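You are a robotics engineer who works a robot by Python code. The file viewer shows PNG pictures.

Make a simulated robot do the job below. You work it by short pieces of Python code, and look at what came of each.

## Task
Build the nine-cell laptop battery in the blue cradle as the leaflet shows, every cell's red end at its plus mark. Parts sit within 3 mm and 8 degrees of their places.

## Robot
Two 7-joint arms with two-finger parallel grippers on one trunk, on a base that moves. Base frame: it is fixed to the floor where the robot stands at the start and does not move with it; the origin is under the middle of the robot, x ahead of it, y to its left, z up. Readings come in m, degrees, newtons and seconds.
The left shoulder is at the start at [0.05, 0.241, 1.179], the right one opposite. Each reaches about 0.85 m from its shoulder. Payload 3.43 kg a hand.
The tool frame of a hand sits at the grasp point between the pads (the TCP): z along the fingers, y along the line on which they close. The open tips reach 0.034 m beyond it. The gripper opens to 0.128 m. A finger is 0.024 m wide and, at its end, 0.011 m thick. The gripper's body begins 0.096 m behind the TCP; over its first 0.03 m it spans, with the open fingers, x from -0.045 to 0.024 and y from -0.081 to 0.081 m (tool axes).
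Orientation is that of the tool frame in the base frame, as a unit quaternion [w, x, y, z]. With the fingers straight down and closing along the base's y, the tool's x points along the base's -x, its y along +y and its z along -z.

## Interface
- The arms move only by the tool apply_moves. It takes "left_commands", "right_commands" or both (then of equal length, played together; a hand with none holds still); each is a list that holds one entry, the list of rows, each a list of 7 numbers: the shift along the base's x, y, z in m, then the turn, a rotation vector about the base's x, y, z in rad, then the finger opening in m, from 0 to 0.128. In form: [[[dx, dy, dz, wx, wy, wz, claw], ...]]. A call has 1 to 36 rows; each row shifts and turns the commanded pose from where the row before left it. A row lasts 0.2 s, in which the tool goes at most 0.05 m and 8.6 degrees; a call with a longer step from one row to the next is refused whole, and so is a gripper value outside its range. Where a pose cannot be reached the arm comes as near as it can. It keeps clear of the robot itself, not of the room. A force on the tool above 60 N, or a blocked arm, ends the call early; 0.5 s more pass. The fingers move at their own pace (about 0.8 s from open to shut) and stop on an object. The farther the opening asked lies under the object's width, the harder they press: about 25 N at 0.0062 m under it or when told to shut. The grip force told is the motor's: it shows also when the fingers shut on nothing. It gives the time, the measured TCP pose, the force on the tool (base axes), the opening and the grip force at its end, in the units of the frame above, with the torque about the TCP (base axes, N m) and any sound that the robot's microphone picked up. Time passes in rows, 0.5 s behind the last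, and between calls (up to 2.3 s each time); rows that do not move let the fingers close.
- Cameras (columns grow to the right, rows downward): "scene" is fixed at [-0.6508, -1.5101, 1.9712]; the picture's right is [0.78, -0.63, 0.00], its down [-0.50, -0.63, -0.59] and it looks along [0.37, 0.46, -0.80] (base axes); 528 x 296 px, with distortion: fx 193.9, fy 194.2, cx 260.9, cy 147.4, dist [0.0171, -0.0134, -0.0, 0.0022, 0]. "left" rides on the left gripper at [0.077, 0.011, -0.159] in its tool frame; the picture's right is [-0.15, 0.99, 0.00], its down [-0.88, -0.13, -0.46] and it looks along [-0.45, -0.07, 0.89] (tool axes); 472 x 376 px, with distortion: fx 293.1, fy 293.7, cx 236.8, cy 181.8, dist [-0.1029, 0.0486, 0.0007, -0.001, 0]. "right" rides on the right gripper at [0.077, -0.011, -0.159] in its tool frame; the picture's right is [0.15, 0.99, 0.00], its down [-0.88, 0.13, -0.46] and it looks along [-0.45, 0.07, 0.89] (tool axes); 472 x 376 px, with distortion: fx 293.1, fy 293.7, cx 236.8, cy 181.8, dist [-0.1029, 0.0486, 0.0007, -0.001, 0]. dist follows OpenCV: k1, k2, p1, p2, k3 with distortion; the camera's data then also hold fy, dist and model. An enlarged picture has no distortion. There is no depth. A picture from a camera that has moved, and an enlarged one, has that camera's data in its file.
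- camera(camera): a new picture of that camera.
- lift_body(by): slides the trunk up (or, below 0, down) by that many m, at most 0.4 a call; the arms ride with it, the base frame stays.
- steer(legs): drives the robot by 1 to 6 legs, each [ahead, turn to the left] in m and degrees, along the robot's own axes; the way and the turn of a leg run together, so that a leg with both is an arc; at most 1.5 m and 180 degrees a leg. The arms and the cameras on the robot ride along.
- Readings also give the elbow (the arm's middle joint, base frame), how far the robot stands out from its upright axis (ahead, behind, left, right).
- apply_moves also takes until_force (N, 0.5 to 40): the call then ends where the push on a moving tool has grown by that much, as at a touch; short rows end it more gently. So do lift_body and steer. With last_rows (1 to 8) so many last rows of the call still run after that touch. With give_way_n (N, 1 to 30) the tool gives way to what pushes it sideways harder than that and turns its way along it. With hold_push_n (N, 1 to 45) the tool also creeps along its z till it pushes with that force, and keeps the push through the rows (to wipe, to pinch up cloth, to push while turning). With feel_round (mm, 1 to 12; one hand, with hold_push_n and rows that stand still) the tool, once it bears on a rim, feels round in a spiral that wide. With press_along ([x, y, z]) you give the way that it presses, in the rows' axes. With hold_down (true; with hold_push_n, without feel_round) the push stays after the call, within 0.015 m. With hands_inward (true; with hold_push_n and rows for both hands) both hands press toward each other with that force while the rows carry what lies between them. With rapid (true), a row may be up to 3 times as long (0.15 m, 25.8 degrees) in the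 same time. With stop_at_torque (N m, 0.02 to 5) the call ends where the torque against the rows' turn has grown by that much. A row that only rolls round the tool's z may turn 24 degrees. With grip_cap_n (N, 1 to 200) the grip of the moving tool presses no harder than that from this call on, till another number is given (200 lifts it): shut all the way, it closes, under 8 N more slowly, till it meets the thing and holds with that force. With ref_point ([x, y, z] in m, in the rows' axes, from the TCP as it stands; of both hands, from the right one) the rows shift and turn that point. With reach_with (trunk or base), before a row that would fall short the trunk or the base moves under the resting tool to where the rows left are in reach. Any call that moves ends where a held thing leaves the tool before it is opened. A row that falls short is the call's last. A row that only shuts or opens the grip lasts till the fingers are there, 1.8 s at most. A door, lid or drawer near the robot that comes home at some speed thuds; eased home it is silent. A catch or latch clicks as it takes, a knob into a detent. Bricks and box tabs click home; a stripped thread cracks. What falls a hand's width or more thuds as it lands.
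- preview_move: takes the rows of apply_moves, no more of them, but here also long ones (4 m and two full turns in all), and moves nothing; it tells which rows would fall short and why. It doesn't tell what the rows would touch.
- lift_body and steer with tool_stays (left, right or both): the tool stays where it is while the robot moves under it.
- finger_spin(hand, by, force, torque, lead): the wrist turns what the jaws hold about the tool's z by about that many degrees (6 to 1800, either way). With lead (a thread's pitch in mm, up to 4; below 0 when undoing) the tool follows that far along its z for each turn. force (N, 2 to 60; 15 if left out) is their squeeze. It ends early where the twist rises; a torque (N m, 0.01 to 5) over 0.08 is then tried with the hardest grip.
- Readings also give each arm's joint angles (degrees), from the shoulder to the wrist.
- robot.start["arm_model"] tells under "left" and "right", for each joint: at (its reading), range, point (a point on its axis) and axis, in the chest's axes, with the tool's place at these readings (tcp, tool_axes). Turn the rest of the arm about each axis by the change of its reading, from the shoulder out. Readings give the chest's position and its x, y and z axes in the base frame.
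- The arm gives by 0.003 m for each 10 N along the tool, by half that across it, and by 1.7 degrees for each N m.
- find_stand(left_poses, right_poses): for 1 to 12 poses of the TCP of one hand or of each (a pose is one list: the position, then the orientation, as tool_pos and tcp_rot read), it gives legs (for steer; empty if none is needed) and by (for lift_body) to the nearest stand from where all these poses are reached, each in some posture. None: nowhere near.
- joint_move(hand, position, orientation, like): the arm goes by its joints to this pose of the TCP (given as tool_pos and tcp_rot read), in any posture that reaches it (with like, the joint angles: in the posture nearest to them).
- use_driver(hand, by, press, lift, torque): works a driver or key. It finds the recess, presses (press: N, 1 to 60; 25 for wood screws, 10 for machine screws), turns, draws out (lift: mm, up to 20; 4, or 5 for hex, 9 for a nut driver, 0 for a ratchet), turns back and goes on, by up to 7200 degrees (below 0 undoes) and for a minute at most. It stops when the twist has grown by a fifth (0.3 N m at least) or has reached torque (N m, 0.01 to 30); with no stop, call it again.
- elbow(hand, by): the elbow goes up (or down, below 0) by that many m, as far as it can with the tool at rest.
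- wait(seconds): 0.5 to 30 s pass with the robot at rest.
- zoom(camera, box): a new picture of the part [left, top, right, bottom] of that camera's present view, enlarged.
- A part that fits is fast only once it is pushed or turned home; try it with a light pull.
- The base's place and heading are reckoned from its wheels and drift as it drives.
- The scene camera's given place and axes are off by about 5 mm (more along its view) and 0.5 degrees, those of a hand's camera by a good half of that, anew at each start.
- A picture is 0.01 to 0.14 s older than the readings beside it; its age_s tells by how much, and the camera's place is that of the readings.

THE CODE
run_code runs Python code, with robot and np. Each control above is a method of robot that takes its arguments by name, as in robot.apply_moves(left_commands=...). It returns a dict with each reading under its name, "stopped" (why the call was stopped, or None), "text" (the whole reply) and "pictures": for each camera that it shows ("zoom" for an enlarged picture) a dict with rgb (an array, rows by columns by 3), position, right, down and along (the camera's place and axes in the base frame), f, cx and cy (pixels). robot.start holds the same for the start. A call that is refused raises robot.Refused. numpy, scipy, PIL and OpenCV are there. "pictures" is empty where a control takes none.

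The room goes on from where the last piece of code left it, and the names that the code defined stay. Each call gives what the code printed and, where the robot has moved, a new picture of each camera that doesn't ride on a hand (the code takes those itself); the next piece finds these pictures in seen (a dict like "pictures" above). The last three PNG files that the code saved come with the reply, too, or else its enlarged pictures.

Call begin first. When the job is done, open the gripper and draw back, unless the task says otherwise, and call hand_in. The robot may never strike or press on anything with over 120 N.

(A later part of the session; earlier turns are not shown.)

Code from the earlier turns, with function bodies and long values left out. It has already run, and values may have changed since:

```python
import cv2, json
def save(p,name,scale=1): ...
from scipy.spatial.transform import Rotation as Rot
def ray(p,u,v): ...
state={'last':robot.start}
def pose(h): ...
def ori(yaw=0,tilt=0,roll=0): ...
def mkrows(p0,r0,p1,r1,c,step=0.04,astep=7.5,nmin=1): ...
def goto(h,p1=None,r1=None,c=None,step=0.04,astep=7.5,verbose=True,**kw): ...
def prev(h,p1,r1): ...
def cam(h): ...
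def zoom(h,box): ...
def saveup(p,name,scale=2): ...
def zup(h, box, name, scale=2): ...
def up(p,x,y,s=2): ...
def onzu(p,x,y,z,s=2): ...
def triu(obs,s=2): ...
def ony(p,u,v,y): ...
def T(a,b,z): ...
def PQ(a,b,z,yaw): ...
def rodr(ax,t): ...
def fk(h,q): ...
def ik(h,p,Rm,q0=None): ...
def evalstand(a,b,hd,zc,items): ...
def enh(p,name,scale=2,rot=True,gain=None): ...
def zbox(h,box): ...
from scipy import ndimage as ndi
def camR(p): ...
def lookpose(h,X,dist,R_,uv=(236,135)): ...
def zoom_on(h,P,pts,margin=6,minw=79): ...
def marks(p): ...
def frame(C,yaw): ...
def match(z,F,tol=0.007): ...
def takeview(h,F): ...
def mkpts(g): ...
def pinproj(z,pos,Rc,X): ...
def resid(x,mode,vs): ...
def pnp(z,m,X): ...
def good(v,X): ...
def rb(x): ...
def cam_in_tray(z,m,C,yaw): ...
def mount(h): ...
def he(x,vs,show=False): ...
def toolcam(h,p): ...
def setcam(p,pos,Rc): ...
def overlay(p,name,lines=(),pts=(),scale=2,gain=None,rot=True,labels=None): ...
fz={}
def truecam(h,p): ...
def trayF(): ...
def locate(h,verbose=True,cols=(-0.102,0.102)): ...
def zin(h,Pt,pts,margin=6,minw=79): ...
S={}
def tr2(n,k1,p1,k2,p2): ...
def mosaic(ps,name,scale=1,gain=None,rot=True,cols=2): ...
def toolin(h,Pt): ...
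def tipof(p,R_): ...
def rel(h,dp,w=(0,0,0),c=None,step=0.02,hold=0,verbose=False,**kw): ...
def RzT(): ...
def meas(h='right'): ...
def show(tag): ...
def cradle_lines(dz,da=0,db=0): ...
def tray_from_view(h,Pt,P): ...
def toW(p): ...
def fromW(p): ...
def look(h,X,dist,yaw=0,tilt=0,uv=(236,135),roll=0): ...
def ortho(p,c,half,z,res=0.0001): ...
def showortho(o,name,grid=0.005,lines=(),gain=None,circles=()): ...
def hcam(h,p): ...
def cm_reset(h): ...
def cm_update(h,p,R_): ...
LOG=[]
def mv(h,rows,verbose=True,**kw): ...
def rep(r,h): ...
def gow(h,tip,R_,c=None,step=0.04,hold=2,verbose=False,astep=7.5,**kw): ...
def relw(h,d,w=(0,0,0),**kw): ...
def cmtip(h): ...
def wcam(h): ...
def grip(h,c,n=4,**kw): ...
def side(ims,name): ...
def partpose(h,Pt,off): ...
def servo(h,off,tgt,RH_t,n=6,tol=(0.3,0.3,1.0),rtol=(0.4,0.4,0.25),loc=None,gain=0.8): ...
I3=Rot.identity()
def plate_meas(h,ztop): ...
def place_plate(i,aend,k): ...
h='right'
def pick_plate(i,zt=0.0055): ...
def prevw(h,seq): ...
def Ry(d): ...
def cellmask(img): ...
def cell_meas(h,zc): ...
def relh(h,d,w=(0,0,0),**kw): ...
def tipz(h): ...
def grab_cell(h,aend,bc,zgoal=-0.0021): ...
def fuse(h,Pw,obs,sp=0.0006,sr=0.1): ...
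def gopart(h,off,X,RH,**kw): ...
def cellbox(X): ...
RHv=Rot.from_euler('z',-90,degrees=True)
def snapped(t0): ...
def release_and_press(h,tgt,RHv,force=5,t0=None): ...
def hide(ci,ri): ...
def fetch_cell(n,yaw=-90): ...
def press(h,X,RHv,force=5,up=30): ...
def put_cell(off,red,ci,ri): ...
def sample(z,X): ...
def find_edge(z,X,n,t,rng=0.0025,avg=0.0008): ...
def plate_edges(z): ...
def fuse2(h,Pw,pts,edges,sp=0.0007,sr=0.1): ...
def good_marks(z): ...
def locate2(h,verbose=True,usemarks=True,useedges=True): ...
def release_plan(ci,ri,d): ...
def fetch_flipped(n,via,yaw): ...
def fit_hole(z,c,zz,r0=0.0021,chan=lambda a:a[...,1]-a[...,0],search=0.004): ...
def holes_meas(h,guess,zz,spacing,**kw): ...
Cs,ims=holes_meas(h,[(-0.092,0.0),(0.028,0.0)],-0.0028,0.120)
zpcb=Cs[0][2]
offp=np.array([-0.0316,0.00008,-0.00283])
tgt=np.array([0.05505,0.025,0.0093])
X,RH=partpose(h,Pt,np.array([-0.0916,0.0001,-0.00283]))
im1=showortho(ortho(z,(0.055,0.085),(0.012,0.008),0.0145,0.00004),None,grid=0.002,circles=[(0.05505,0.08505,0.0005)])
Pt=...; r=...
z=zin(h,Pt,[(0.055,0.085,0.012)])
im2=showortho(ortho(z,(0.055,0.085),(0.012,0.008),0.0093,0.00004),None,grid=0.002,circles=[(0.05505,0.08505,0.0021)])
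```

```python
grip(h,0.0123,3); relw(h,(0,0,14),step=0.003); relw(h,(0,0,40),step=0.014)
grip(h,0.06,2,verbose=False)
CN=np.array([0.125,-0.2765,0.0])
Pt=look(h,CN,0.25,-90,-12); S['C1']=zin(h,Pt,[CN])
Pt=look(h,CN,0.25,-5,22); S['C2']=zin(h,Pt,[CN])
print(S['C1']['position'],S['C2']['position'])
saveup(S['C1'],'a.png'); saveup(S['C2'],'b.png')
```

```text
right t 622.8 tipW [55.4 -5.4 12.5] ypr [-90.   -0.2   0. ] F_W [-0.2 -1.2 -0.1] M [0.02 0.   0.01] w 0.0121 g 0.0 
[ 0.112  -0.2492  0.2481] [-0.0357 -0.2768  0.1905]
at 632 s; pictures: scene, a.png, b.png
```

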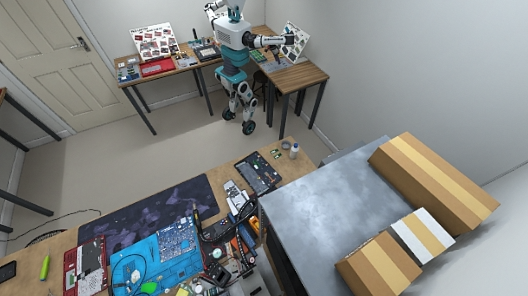

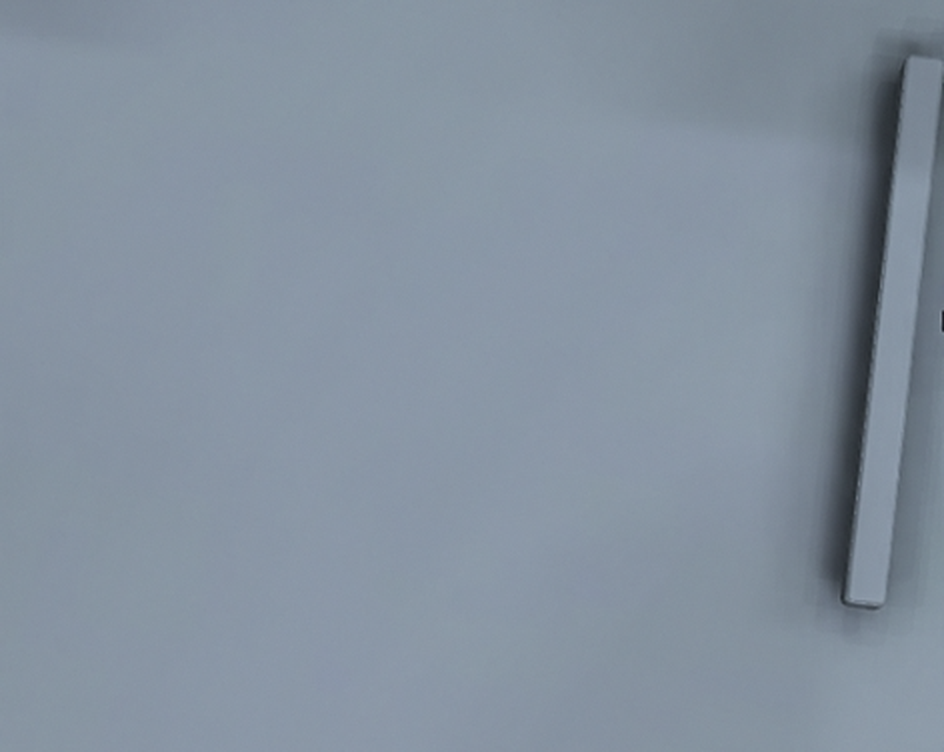

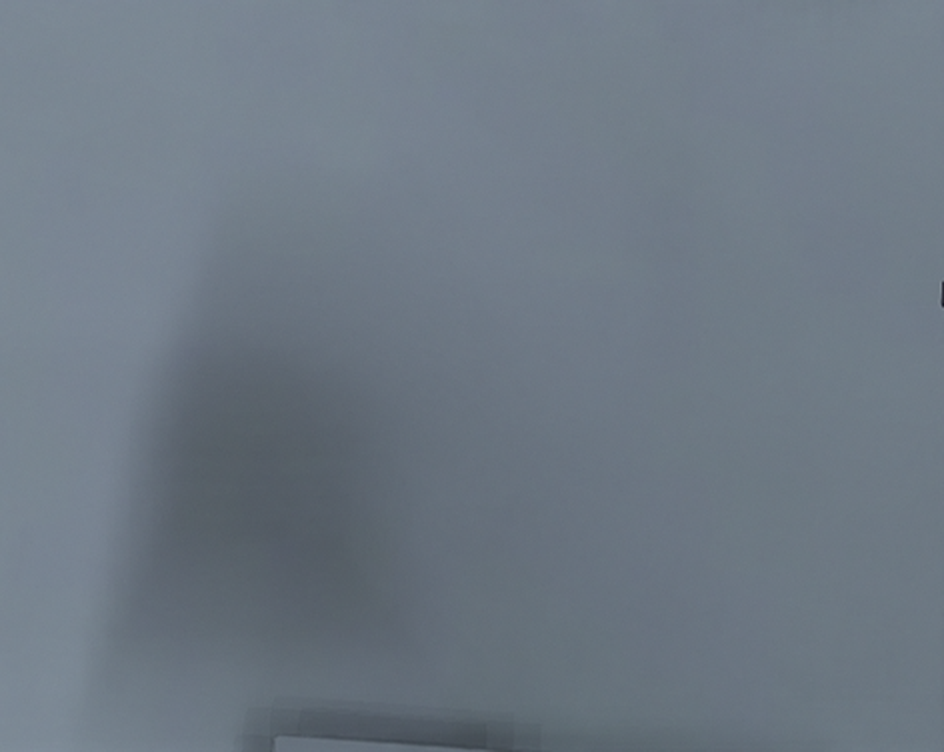

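```python
saveup(Pt,'a.png')
Zs=zoom('scene',[250,38,300,75]); save(Zs,'b.png',2)
print(LOG[-5:]); rep(state['last'],h)
Pt2=look(h,CN,0.36,-10,0); saveup(Pt2,'c.png')
```

```text
[(451.2, ['heard: snap']), (491.3, ['heard: snap']), (540.2, ['heard: snap']), (571.7, ['heard: snap']), (622.0, ['heard: snap'])]
right t 631.8 tipW [ 110.4 -274.7   40.3] ypr [ -4.9 -21.8   0. ] F_W [0.6 1.1 0. ] M [ 0.   -0.02 -0.02] w 0.0606 g 0.0
at 633 s; pictures: scene, a.png, b.png, c.png
```

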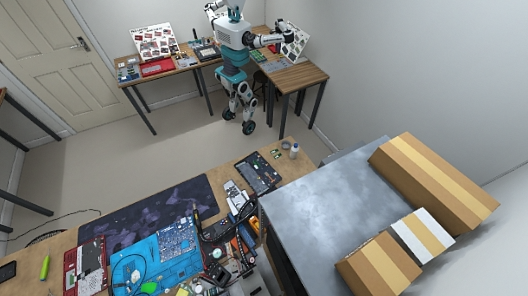

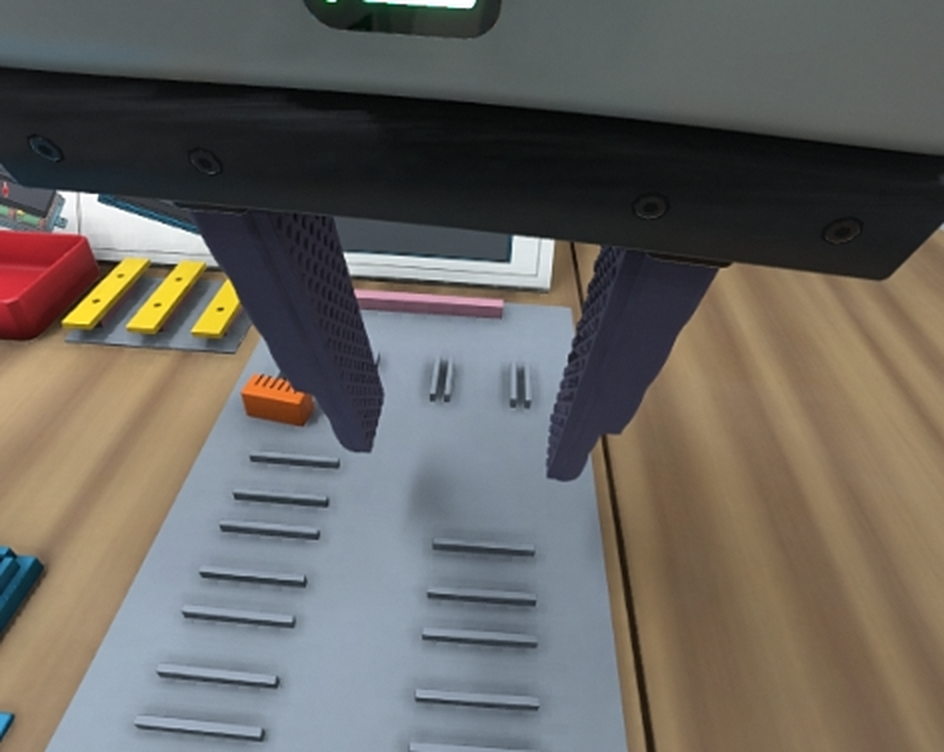

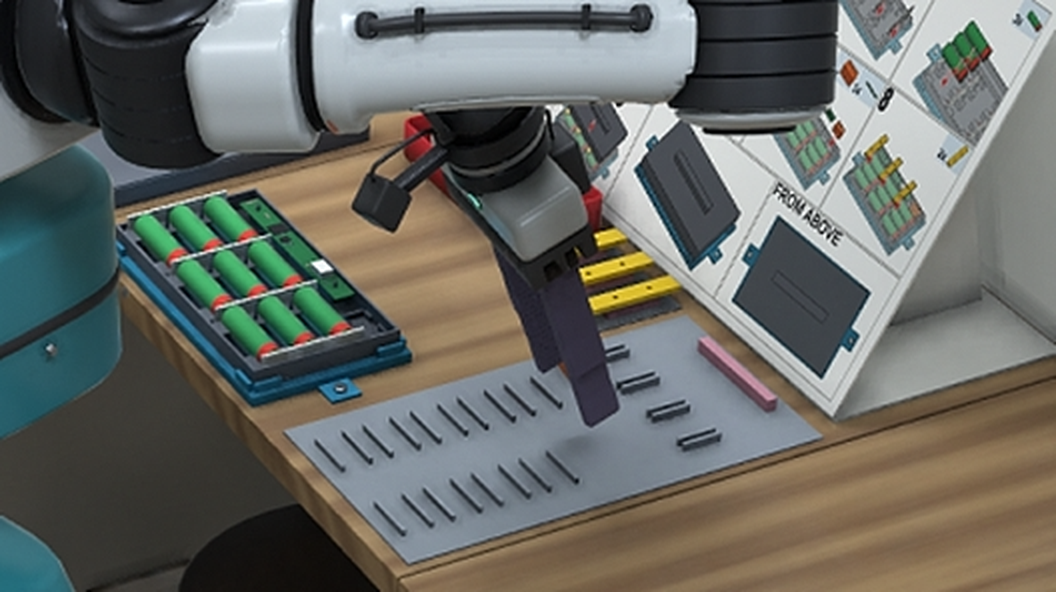

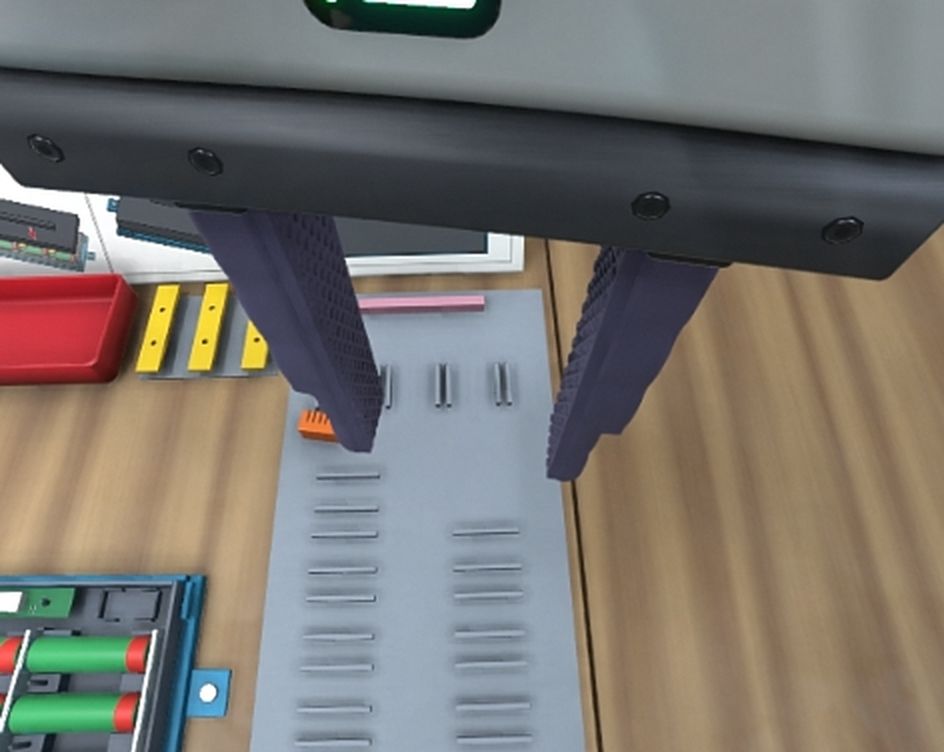

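```python
CN=onzu(Pt,277,398,0.0); print(CN)
CN0=CN.copy()
Pt=look(h,CN,0.27,-90,-12); S['C1']=zin(h,Pt,[CN]); S['C1w']=Pt
Pt=look(h,CN,0.27,-5,22); S['C2']=zin(h,Pt,[CN])
print(S['C1']['position'],S['C2']['position'])
saveup(S['C1'],'a.png'); saveup(S['C2'],'b.png'); saveup(S['C1w'],'c.png')
```

```text
[ 0.1638 -0.1843  0.    ]
[ 0.1512 -0.1553  0.2679] [-0.0112 -0.1844  0.2051]
at 639 s; pictures: scene, a.png, b.png, c.png
```

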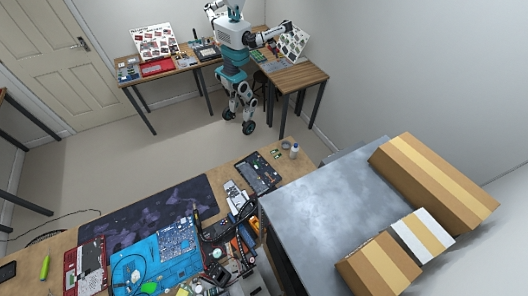

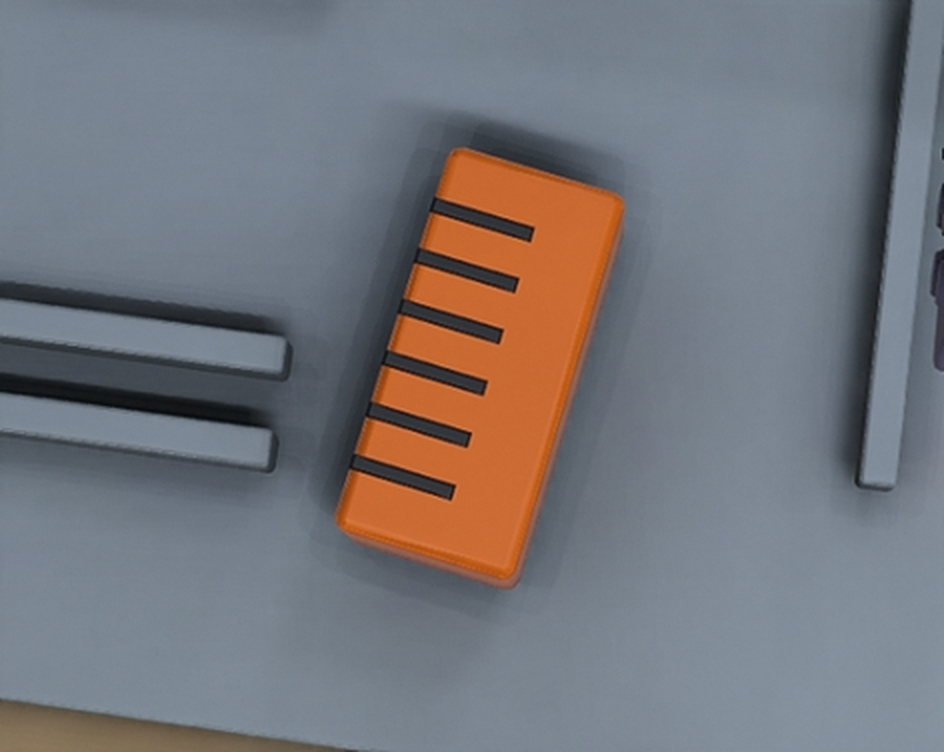

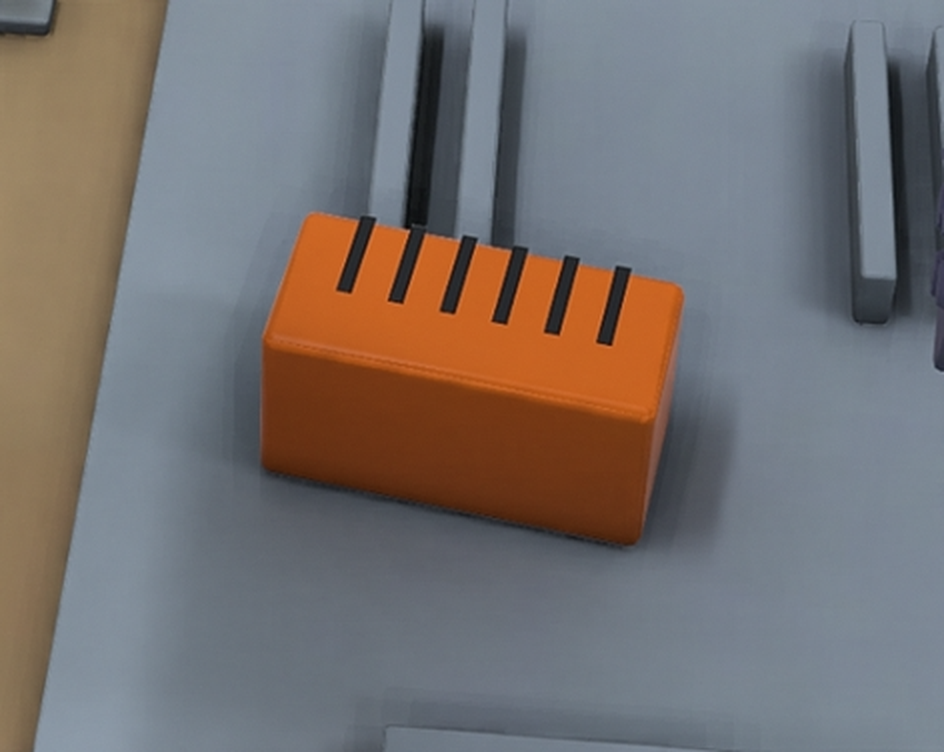

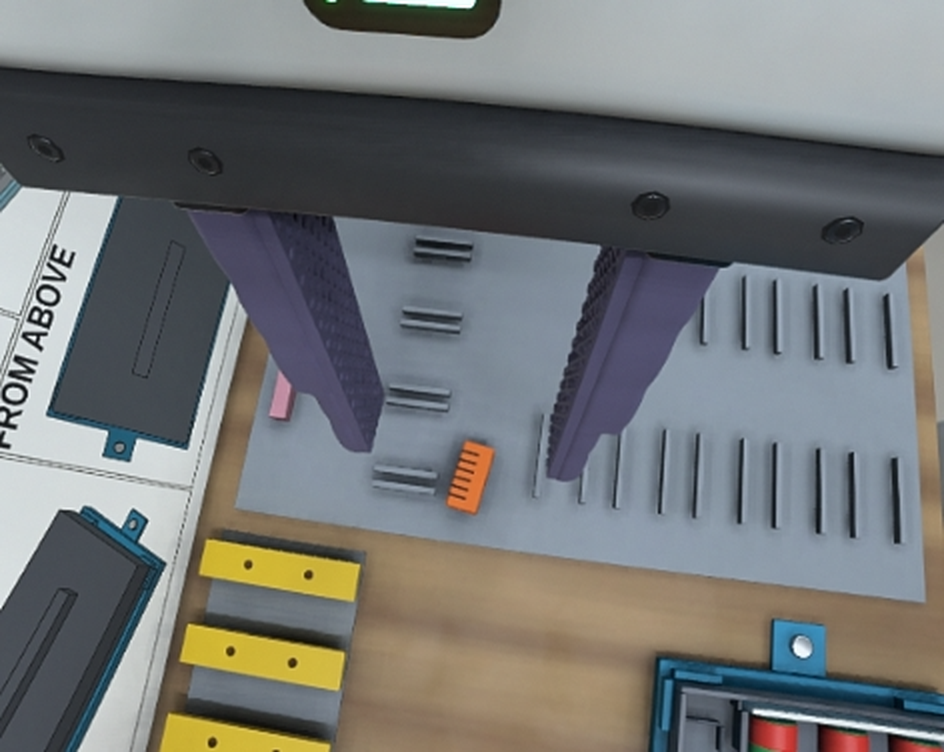

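```python
K=[]
for n,p1,p2 in [('slot L inner',(453,492),(345,291)),('slot R inner',(532,234),(604,344)),('slot L outer',(352,461),(369,217)),('slot R outer',(433,205),(624,268)),
   ('top NL',(515,578),(265,341)),('top NR',(622,198),(651,417)),('top FL',(337,524),(308,213)),('top FR',(455,149),(684,285)),('bottom NL',(516,589),(263,470))]:
    K.append(tr2(n,'C1',p1,'C2',p2))
K=np.array(K); cc=K[4:8].mean(0); cyaw=np.degrees(np.arctan2(-(K[0]-K[1])[0],(K[0]-K[1])[1])); print(cc*1000,cyaw,np.linalg.norm(K[4]-K[5])*1000,np.linalg.norm(K[4]-K[6])*1000,np.linalg.norm(K[0]-K[1])*1000)
```

```text
slot L inner [ 163.8 -174.3    8.3] 0.1
slot R inner [ 160.6 -194.     8.2] 0.1
slot L outer [ 171.5 -175.5    8.3] 0.1
slot R outer [ 168.3 -195.2    8.3] 0.1
top NL [ 158.4 -168.8    8.2] 0.1
top NR [ 154.3 -197.6    7.9] 0.0
top FL [ 172.  -170.8    7.8] 0.1
top FR [ 167.3 -199.8    8. ] 0.2
bottom NL [ 158.7 -168.7   -7.1] 0.1
[ 163.0036 -184.2353    7.9622] -9.241976089978824 29.16182217494881 13.708427517653243 19.952028707551136
at 639 s; pictures: none, as the robot has not moved
```

```python
def conn_meas(h,zt):
    Ph=hcam(h,cam(h)); z=zin(h,Ph,[(0.012,0.018,zt),(-0.012,-0.018,zt)])
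    o=ortho(z,(0,0),(0.014,0.02),zt,0.00007); img,aa,bb=o; a=img.astype(float)
    org=(a[...,0]-a[...,2])>0.35*a[...,0]+10
    lab,n=ndi.label(org); big=lab==(np.argmax(np.bincount(lab.ravel())[1:])+1)
    hull=np.zeros(big.shape,np.uint8); cv2.fillConvexPoly(hull,cv2.convexHull(np.argwhere(big)[:,::-1].astype(np.int32)),1)
    red=a[...,0]; th=(np.median(red[big])+np.percentile(red[hull>0],3))/2
    dark=ndi.binary_opening((hull>0)&(red<th),iterations=3); lab,n=ndi.label(dark); sl=[]
    for i in range(1,n+1):
        ij=np.argwhere(lab==i)
        if len(ij)>800:
            A=aa[ij[:,0]];B=bb[ij[:,1]]; amin=np.percentile(A,1)-0.00005; sel=A<amin+0.005
            sl.append((amin,B[sel].mean()))
    sl=np.array(sorted(sl,key=lambda s:s[1])); assert len(sl)==6,sl
    k=np.polyfit(np.arange(6)-2.5,sl,1); pitch=np.hypot(*k[0]); yaw=np.degrees(np.arctan2(-k[0][0],k[0][1]))
    C=np.r_[k[1],zt]; c=Ph['position']; C2=c+(C-c)*0.004/pitch
    print('  slots end at',(C*1000).round(2),'pitch %.3f'%(pitch*1000),'rescaled',(C2*1000).round(2),'yaw %.2f'%yaw)
    R2=Rot.from_euler('z',yaw,degrees=True); cen=C+R2.apply([0.001,0,0])
    return cen,C2[2],yaw,showortho(o,None,lines=[[cen+R2.apply([sa*0.007,sb*0.015,0]) for sa,sb in ((1,1),(1,-1),(-1,-1),(-1,1),(1,1))]])
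gow(h,(cc[0],cc[1],0.04),ori(cyaw),c=0.040,step=0.02,hold=0)
gow(h,(cc[0],cc[1],0.015),ori(cyaw),step=0.008,verbose=True); tz=tipz(h)
cen,zz,yaw,im=conn_meas(h,0.0075-tz); side([im],'a.png'); print(tz)
```

```text
right t 641.0 tipW [ 163.7 -182.8   15.8] ypr [-9.4  0.   0. ] F_W [ 0.2  1.  -0.1] M [ 0.   -0.01  0.01] w 0.0405 g 0.1 
  slots end at [-0.72 -0.65 -8.2 ] pitch 4.009 rescaled [-0.9  -0.68 -7.73] yaw 0.26
0.01569980159726614
at 641 s; pictures: scene, a.png
```

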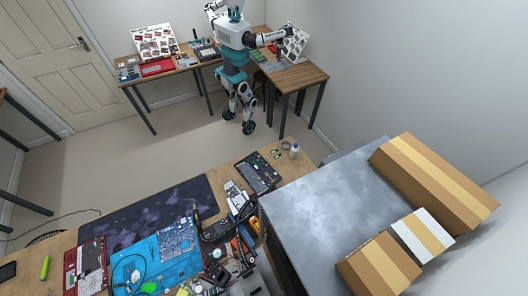

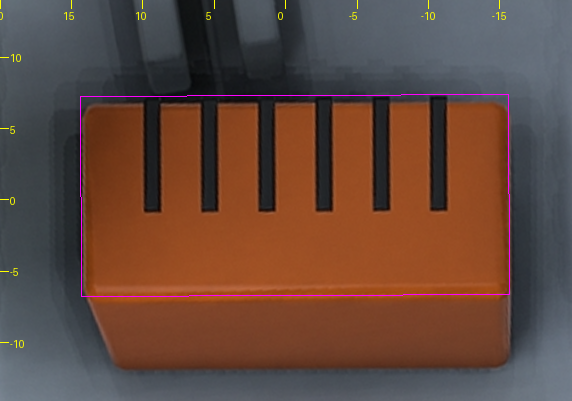

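```python
relh(h,(cen[0]*1000,cen[1]*1000,zz*1000-3.0),(0,0,yaw),step=0.002,hold=2)
ims=[]
for it in range(3):
    cen,zz,yaw,im=conn_meas(h,0.003); ims.append(im)
    if abs(cen[1])<0.0008 and abs(zz-0.003)<0.0007 and abs(cen[0])<0.0015: break
    relh(h,(cen[0]*600,cen[1]*600,(zz-0.003)*600),hold=2)
grip(h,0.033,2,verbose=False); r=grip(h,0.02,4,grip_cap_n=18)
relw(h,(0,0,10),step=0.003); relw(h,(0,0,45),step=0.015,hold=2,verbose=True)
cen,zz2,yaw,im=conn_meas(h,zz); side([ims[-1],im],'a.png')
```

```text
Traceback (most recent call last):
  File "code84", line 5, in <module>
    cen,zz,yaw,im=conn_meas(h,0.003); ims.append(im)
                  ~~~~~~~~~^^^^^^^^^
  File "code83", line 15, in conn_meas
    sl=np.array(sorted(sl,key=lambda s:s[1])); assert len(sl)==6,sl
                                                      ^^^^^^^^^^
AssertionError: [[-0.0015 -0.0092]
 [-0.0015 -0.0052]
 [-0.0015 -0.0012]
 [-0.0015  0.0028]
 [-0.0015  0.0068]
 [-0.0015  0.0108]
 [-0.0023  0.0152]]
at 643 s; pictures: scene, 1268_zoom.png
```

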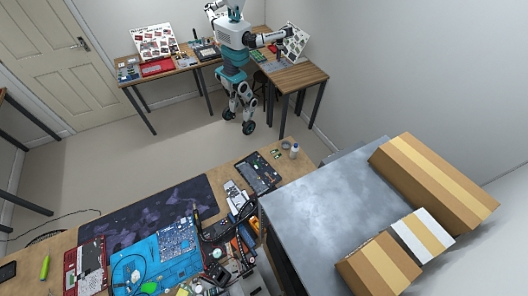

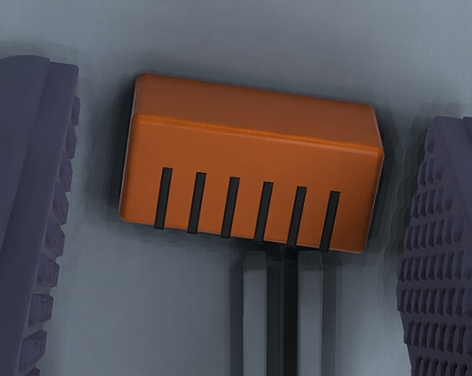

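```python
def conn_meas(h,zt):
    Ph=hcam(h,cam(h)); z=zin(h,Ph,[(0.012,0.018,zt),(-0.012,-0.018,zt)])
    o=ortho(z,(0,0),(0.014,0.02),zt,0.00007); img,aa,bb=o; a=img.astype(float)
    org=(a[...,0]-a[...,2])>0.35*a[...,0]+10
    lab,n=ndi.label(org); big=lab==(np.argmax(np.bincount(lab.ravel())[1:])+1)
    hull=np.zeros(big.shape,np.uint8); cv2.fillConvexPoly(hull,cv2.convexHull(np.argwhere(big)[:,::-1].astype(np.int32)),1)
    red=a[...,0]; th=(np.median(red[big])+np.percentile(red[hull>0],3))/2
    dark=ndi.binary_opening((hull>0)&(red<th),iterations=3); lab,n=ndi.label(dark); sl=[]
    for i in range(1,n+1):
        ij=np.argwhere(lab==i)
        if len(ij)>800:
            A=aa[ij[:,0]];B=bb[ij[:,1]]; amin=np.percentile(A,1)-0.00005; sel=A<amin+0.005
            if abs(B[sel].mean())<0.0128: sl.append((amin,B[sel].mean()))
    sl=np.array(sorted(sl,key=lambda s:s[1])); assert len(sl)==6,sl
    k=np.polyfit(np.arange(6)-2.5,sl,1); pitch=np.hypot(*k[0]); yaw=np.degrees(np.arctan2(-k[0][0],k[0][1]))
    C=np.r_[k[1],zt]; c=Ph['position']; C2=c+(C-c)*0.004/pitch
    print('  slots end at',(C*1000).round(2),'pitch %.3f'%(pitch*1000),'rescaled',(C2*1000).round(2),'yaw %.2f'%yaw)
    R2=Rot.from_euler('z',yaw,degrees=True); cen=C+R2.apply([0.001,0,0])
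    return cen,C2[2],yaw,showortho(o,None,lines=[[cen+R2.apply([sa*0.007,sb*0.015,0]) for sa,sb in ((1,1),(1,-1),(-1,-1),(-1,1),(1,1))]])
ims=[]
for it in range(3):
    cen,zz,yaw,im=conn_meas(h,0.003); ims.append(im)
    if abs(cen[1])<0.001 and abs(zz-0.003)<0.0008 and abs(cen[0])<0.0015: break
    relh(h,(cen[0]*600,cen[1]*600,(zz-0.003)*600),hold=2)
grip(h,0.033,2,verbose=False); r=grip(h,0.02,4,grip_cap_n=18)
relw(h,(0,0,10),step=0.003); relw(h,(0,0,45),step=0.015,hold=2,verbose=True)
cen,zz2,yaw,im=conn_meas(h,zz); side([ims[-1],im],'a.png')
```

```text
slots end at [-1.49  0.8   3.  ] pitch 3.995 rescaled [-1.38  0.82  2.75] yaw -0.26
right t 645.3 tipW [ 163.3 -185.3    5.7] ypr [-9.   0.1  0.1] F_W [ 0.1 -1.4 -0.2] M [-0.01  0.05  0.01] w 0.0292 g 14.7 
right t 647.4 tipW [ 162.7 -184.5   60.8] ypr [-9.2  0.1  0.1] F_W [-0.9  0.  -0.6] M [ 0.01  0.01 -0.01] w 0.0292 g 14.8 
Traceback (most recent call last):
  File "code85", line 28, in <module>
    cen,zz2,yaw,im=conn_meas(h,zz); side([ims[-1],im],'a.png')
                   ~~~~~~~~~^^^^^^
  File "code85", line 15, in conn_meas
    sl=np.array(sorted(sl,key=lambda s:s[1])); assert len(sl)==6,sl
                                                      ^^^^^^^^^^
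AssertionError: [[-0.0013 -0.01  ]
 [-0.0013 -0.006 ]
 [-0.0013 -0.002 ]
 [-0.0013  0.002 ]
 [-0.0014  0.006 ]]
at 647 s; pictures: scene, 1271_zoom.png, 1277_zoom.png
```

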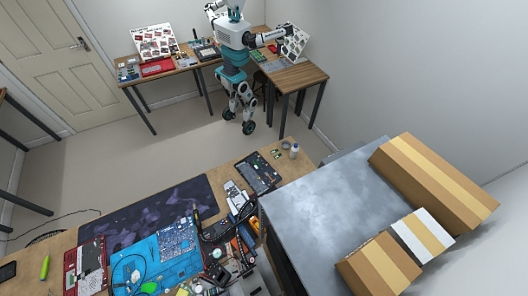

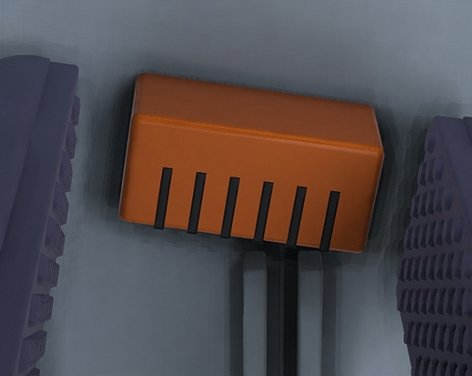

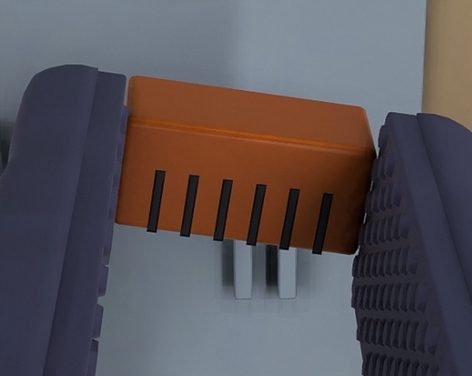

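```python
offc=np.array([-0.0003,0.0,0.00275-0.016]); tgt=np.array([0.05455,-0.0801,0.0])
gopart(h,offc,tgt+[0,0,0.045],I3,step=0.025,hold=0)
gopart(h,offc,tgt+[0,0,0.017],I3,step=0.008)
Pt=servo(h,offc,tgt+[0,0,0.015],I3,n=2,tol=(0.6,0.6,1),loc=lambda:locate2(h))
Pt=servo(h,offc,tgt+[0,0,0.0072],I3,n=8,tol=(0.35,0.35,0.8),rtol=(0.5,0.5,0.4),loc=lambda:locate2(h,False))
z=zin(h,Pt,[tgt+[0.015,0.025,0.005],tgt+[-0.015,-0.025,0.005]]); saveup(z,'a.png')
t0=state['last']['time']
r=relw(h,(0,0,-10),step=0.0005,until_force=3,verbose=True)
Pt=locate2(h); print((partpose(h,Pt,offc)[0]-tgt)*1000)
z=zin(h,Pt,[tgt+[0.015,0.025,0.005],tgt+[-0.015,-0.025,0.005]]); saveup(z,'b.png')
```

```text
marks 0 edges 48 ends 11 outliers 0 rms 0.17 shift [-0.4  0.6 -0. ] [-0.03 -0.02 -0.06]
  err [-0.16  0.12 -3.01] rot [-0.1  -0.24  0.1 ]
  marks 0 edges 47 ends 10 outliers 0 rms 0.16 shift [-0.2  1.  -0.2] [-0.03 -0.02 -0.03]
  err [-0.37  0.04  1.05] rot [-0.14 -0.27  0.07]
  marks 0 edges 48 ends 10 outliers 0 rms 0.15 shift [-0.2 -0.1 -0.3] [-0.   -0.02 -0.06]
  err [-0.26  0.03 -0.4 ] rot [-0.13 -0.23  0.08]
  err [-0.26  0.03 -8.22] rot [-0.13 -0.23  0.08]
  err [-0.73 -0.82  0.28] rot [-0.1  -0.23  0.07]
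  err [-0.19  0.16  0.22] rot [-0.13 -0.25  0.09]
right t 657.6 tipW [ 55.5 -79.8  13.8] ypr [-0.1  0.3  0.2] F_W [-0.2 -0.5  0.1] M [ 0.11 -0.02  0.03] w 0.0292 g 14.7 STOP stopped in row 17 (right hand): the force on the tool changed by as much as was asked; the comm
   >> ['heard: snap']
  marks 0 edges 47 ends 10 outliers 0 rms 0.14 shift [-0.9 -0.  -0.5] [-0.01 -0.02 -0.06]
[-0.0226  0.2359  0.6836]
at 658 s; pictures: scene, a.png, b.png
```

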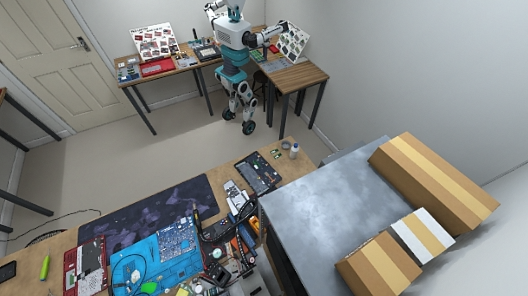

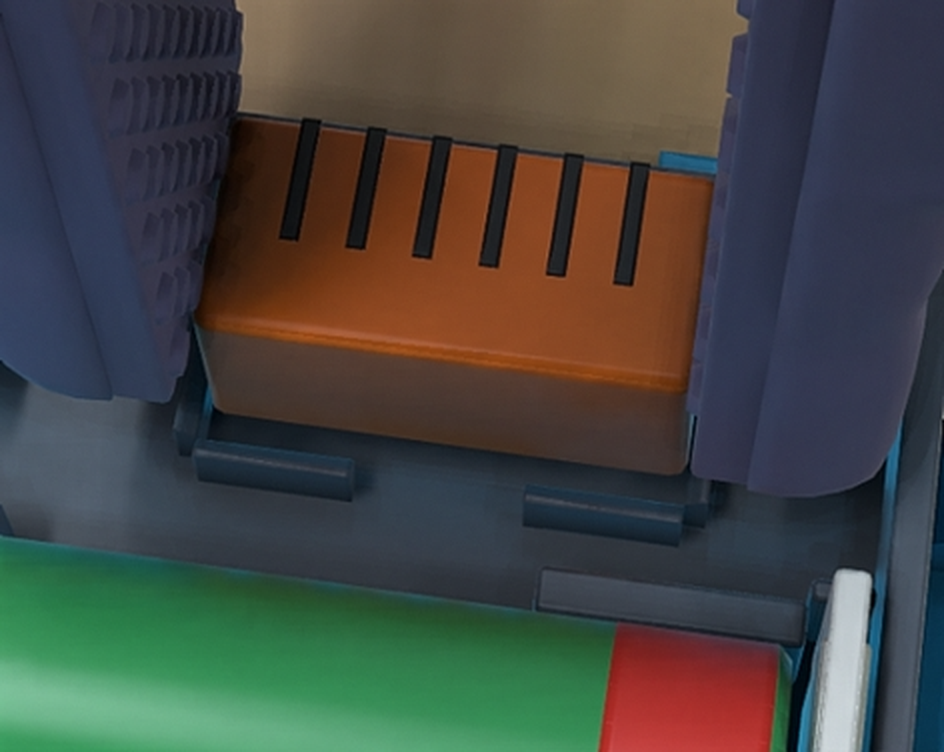

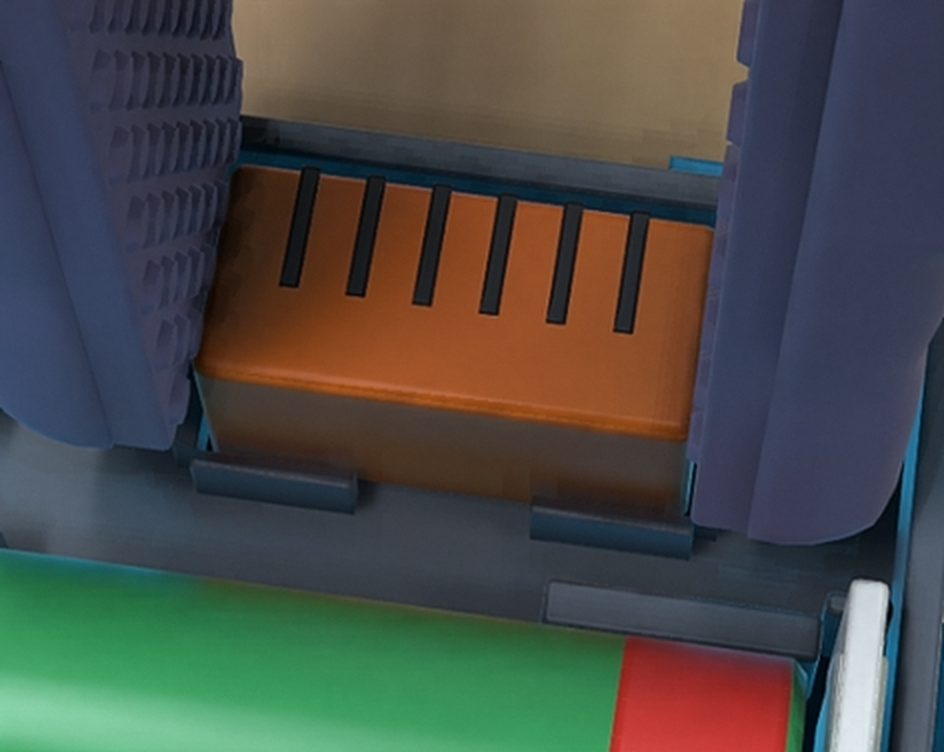

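```python
grip(h,0.0335,3,verbose=False); relw(h,(0,0,12),step=0.003); relw(h,(0,0,40),step=0.014)
grip(h,0.128,3,verbose=False)
look(h,np.array([0.0,0.02,0.018]),0.29,0,-14); Pt=locate2(h); S['U1']=Pt
PINB=[0.0945,0.024,-0.0465]
ims=[]
for b in PINB:
    z=zin(h,Pt,[(0.018,b,0.02),(-0.018,b,0.02)])
    ims.append(showortho(ortho(z,(0,b),(0.02,0.008),0.0222,0.00006),None,gain=(10,170),circles=[(sa*0.014,b,0.0005) for sa in (1,-1)],grid=0.002))
look(h,np.array([0.0,0.02,0.018]),0.29,0,10); Pt=locate2(h); S['U2']=Pt
for b in PINB:
    z=zin(h,Pt,[(0.018,b,0.02),(-0.018,b,0.02)])
    ims.append(showortho(ortho(z,(0,b),(0.02,0.008),0.0222,0.00006),None,gain=(10,170),circles=[(sa*0.014,b,0.0005) for sa in (1,-1)],grid=0.002))
side(ims,'a.png')
BC=np.array([0.243,-0.090,0.002]); bx=[BC+[a,b,0] for a in (-0.045,0.045) for b in (-0.055,0.055)]
Pt=look(h,BC,0.28,0,0); S['Y1']=zin(h,Pt,bx)
Pt=look(h,BC,0.28,0,30); S['Y2']=zin(h,Pt,bx)
saveup(S['Y1'],'b.png'); saveup(S['Y2'],'c.png')
```

```text
marks 0 edges 47 ends 11 outliers 0 rms 0.16 shift [-0.  -0.1 -0.6] [ 0.03 -0.03 -0.08]
  marks 0 edges 47 ends 5 outliers 0 rms 0.17 shift [-0.4  0.2 -0. ] [0.01 0.05 0.04]
at 669 s; pictures: scene, a.png, b.png, c.png
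```

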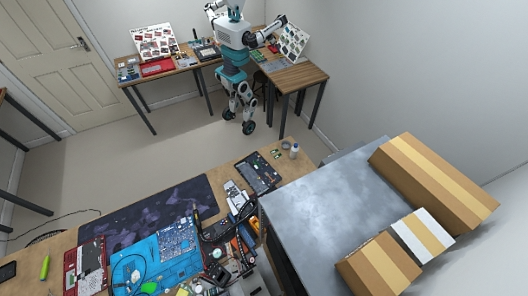

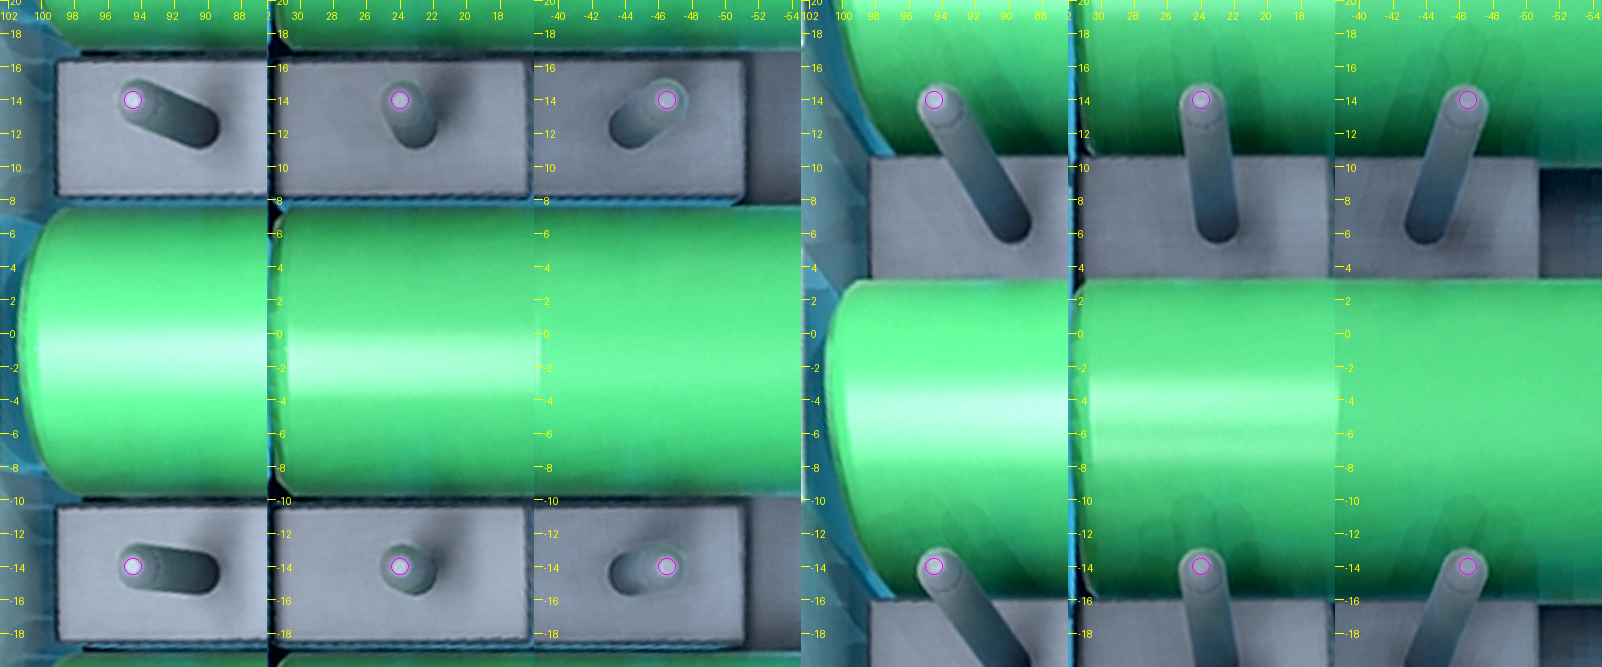

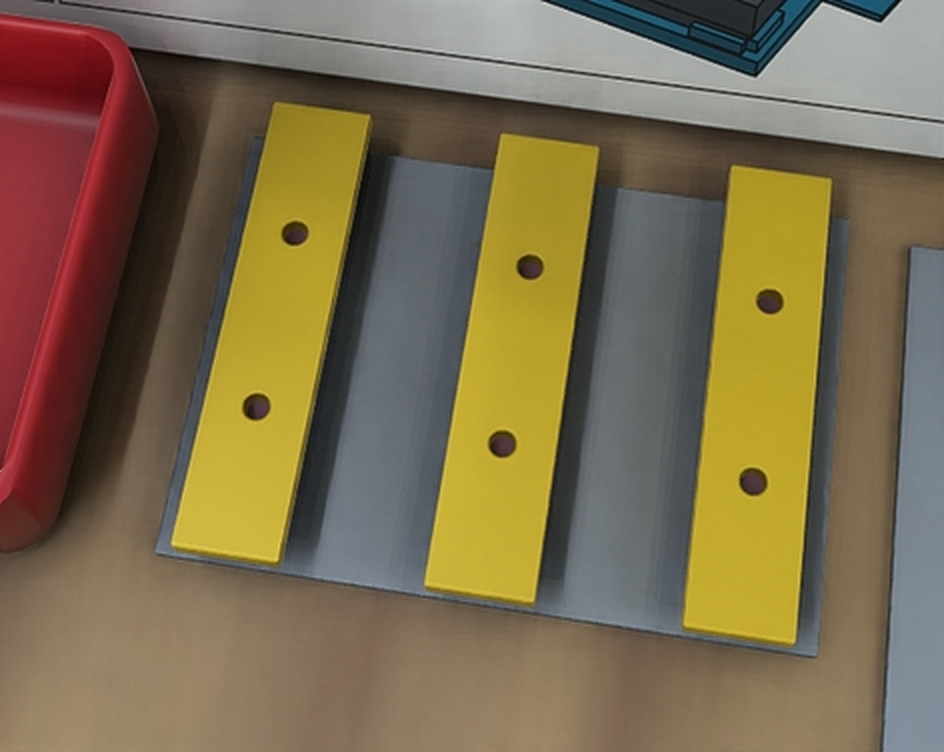

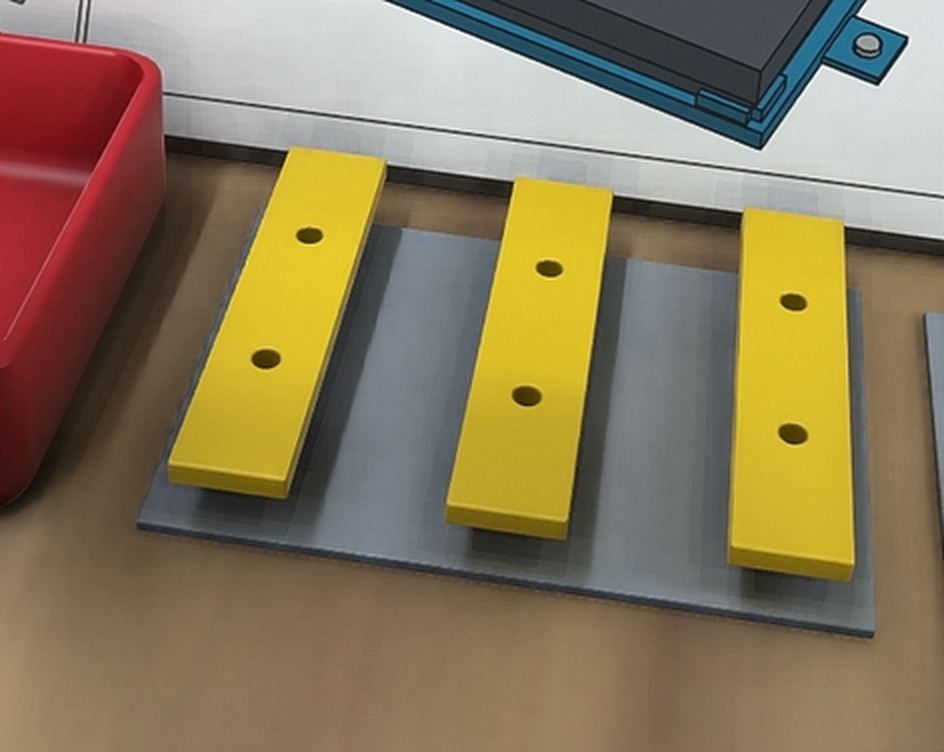

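```python
BARS=[]
for f1,n1,f2,n2 in [((295,233),(257,407),(309,235),(266,358)),((530,267),(502,444),(549,268),(527,395)),((769,301),(753,481),(793,301),(793,433))]:
    A=tr2('far','Y1',f1,'Y2',f2); B=tr2('near','Y1',n1,'Y2',n2); BARS.append((A+B)/2); print('  spacing',np.linalg.norm(A-B)*1000,'yaw',np.degrees(np.arctan2(*(A-B)[[1,0]])),(A+B)/2*1000)
for n,p1,p2 in [('NL top',(426,585),(447,504)),('NR top',(535,595),(568,520)),('FL top',(501,134),(516,178)),('FR top',(599,147),(613,190)),('NR bottom',(533,604),(565,539)),('bin rim',(140,60),(150,62))]:
    tr2(n,'Y1',p1,'Y2',p2)
for B in BARS: print(prevw(h,[((B[0],B[1],0.06),ori(0)),((B[0],B[1],0.0),ori(0))]))
```

```text
far [254.5 -57.    5.5] 0.1
near [226.6 -57.1   5.6] 0.2
  spacing 27.97244937842249 yaw 0.2314457591031999 [240.5365 -57.0706   5.5938]
far [254.4 -93.9   5.7] 0.1
near [226.5 -93.9   5.8] 0.2
  spacing 27.91550560461284 yaw 0.05284379139519951 [240.4703 -93.8994   5.745 ]
far [ 254.4 -130.6    5.9] 0.1
near [ 226.7 -130.8    5.7] 0.1
  spacing 27.73952798364139 yaw 0.237404309165596 [ 240.5405 -130.6984    5.797 ]
NL top [205.  -86.3   5.3] 0.1
NR top [ 206.1 -101.8    4.4] 0.2
FL top [276.2 -86.1   5.3] 0.2
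FR top [ 276.2 -101.8    5.6] 0.1
NR bottom [ 205.3 -101.7    1.7] 0.3
bin rim [273.4 -28.7  20.1] 1.4
every row is in reach
every row is in reach
every row is in reach
at 669 s; pictures: scene
```

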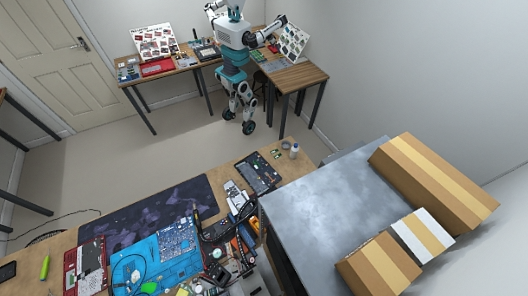

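```python
zq=hcam('right',fz[0.03][0])
for uv in [(742,294),(800,297),(720,350),(700,440),(852,148),(910,5)]:
    o,d=ray(zq,*up(zq,*uv)); X=o+d*(-0.012-o[0])/d[0]; print(uv,'height %.1f thickness %.1f'%(X[2]*1000,-X[1]*1000-15))
for k in ('Y1','Y2'): print(S[k]['position'])
ims=[showortho(ortho(S[k],(0.243,-0.035),(0.04,0.022),zz,0.00014),None) for zz in (0.020,) for k in ('Y1','Y2')]
gow(h,(BARS[0][0],BARS[0][1]+0.01,0.06),ori(0),c=0.022)
Pw=wcam(h); z=zin(h,Pw,[(0.2,-0.01,0.02),(0.28,-0.06,0.02)]); ims.append(showortho(ortho(z,(0.243,-0.035),(0.04,0.022),0.020,0.00014),None)); print(Pw['position'])
side(ims,'a.png'); saveup(Pw,'b.png')
```

```text
(742, 294) height 44.3 thickness 11.6
(800, 297) height 45.2 thickness 16.3
(720, 350) height 31.7 thickness 11.2
(700, 440) height 7.9 thickness 11.7
(852, 148) height 71.5 thickness 16.2
(910, 5) height 90.6 thickness 16.5
[ 0.1568 -0.1059  0.2673]
[ 0.0339 -0.1038  0.1872]
[ 0.1616 -0.0594  0.2529]
at 672 s; pictures: scene, a.png, b.png
```

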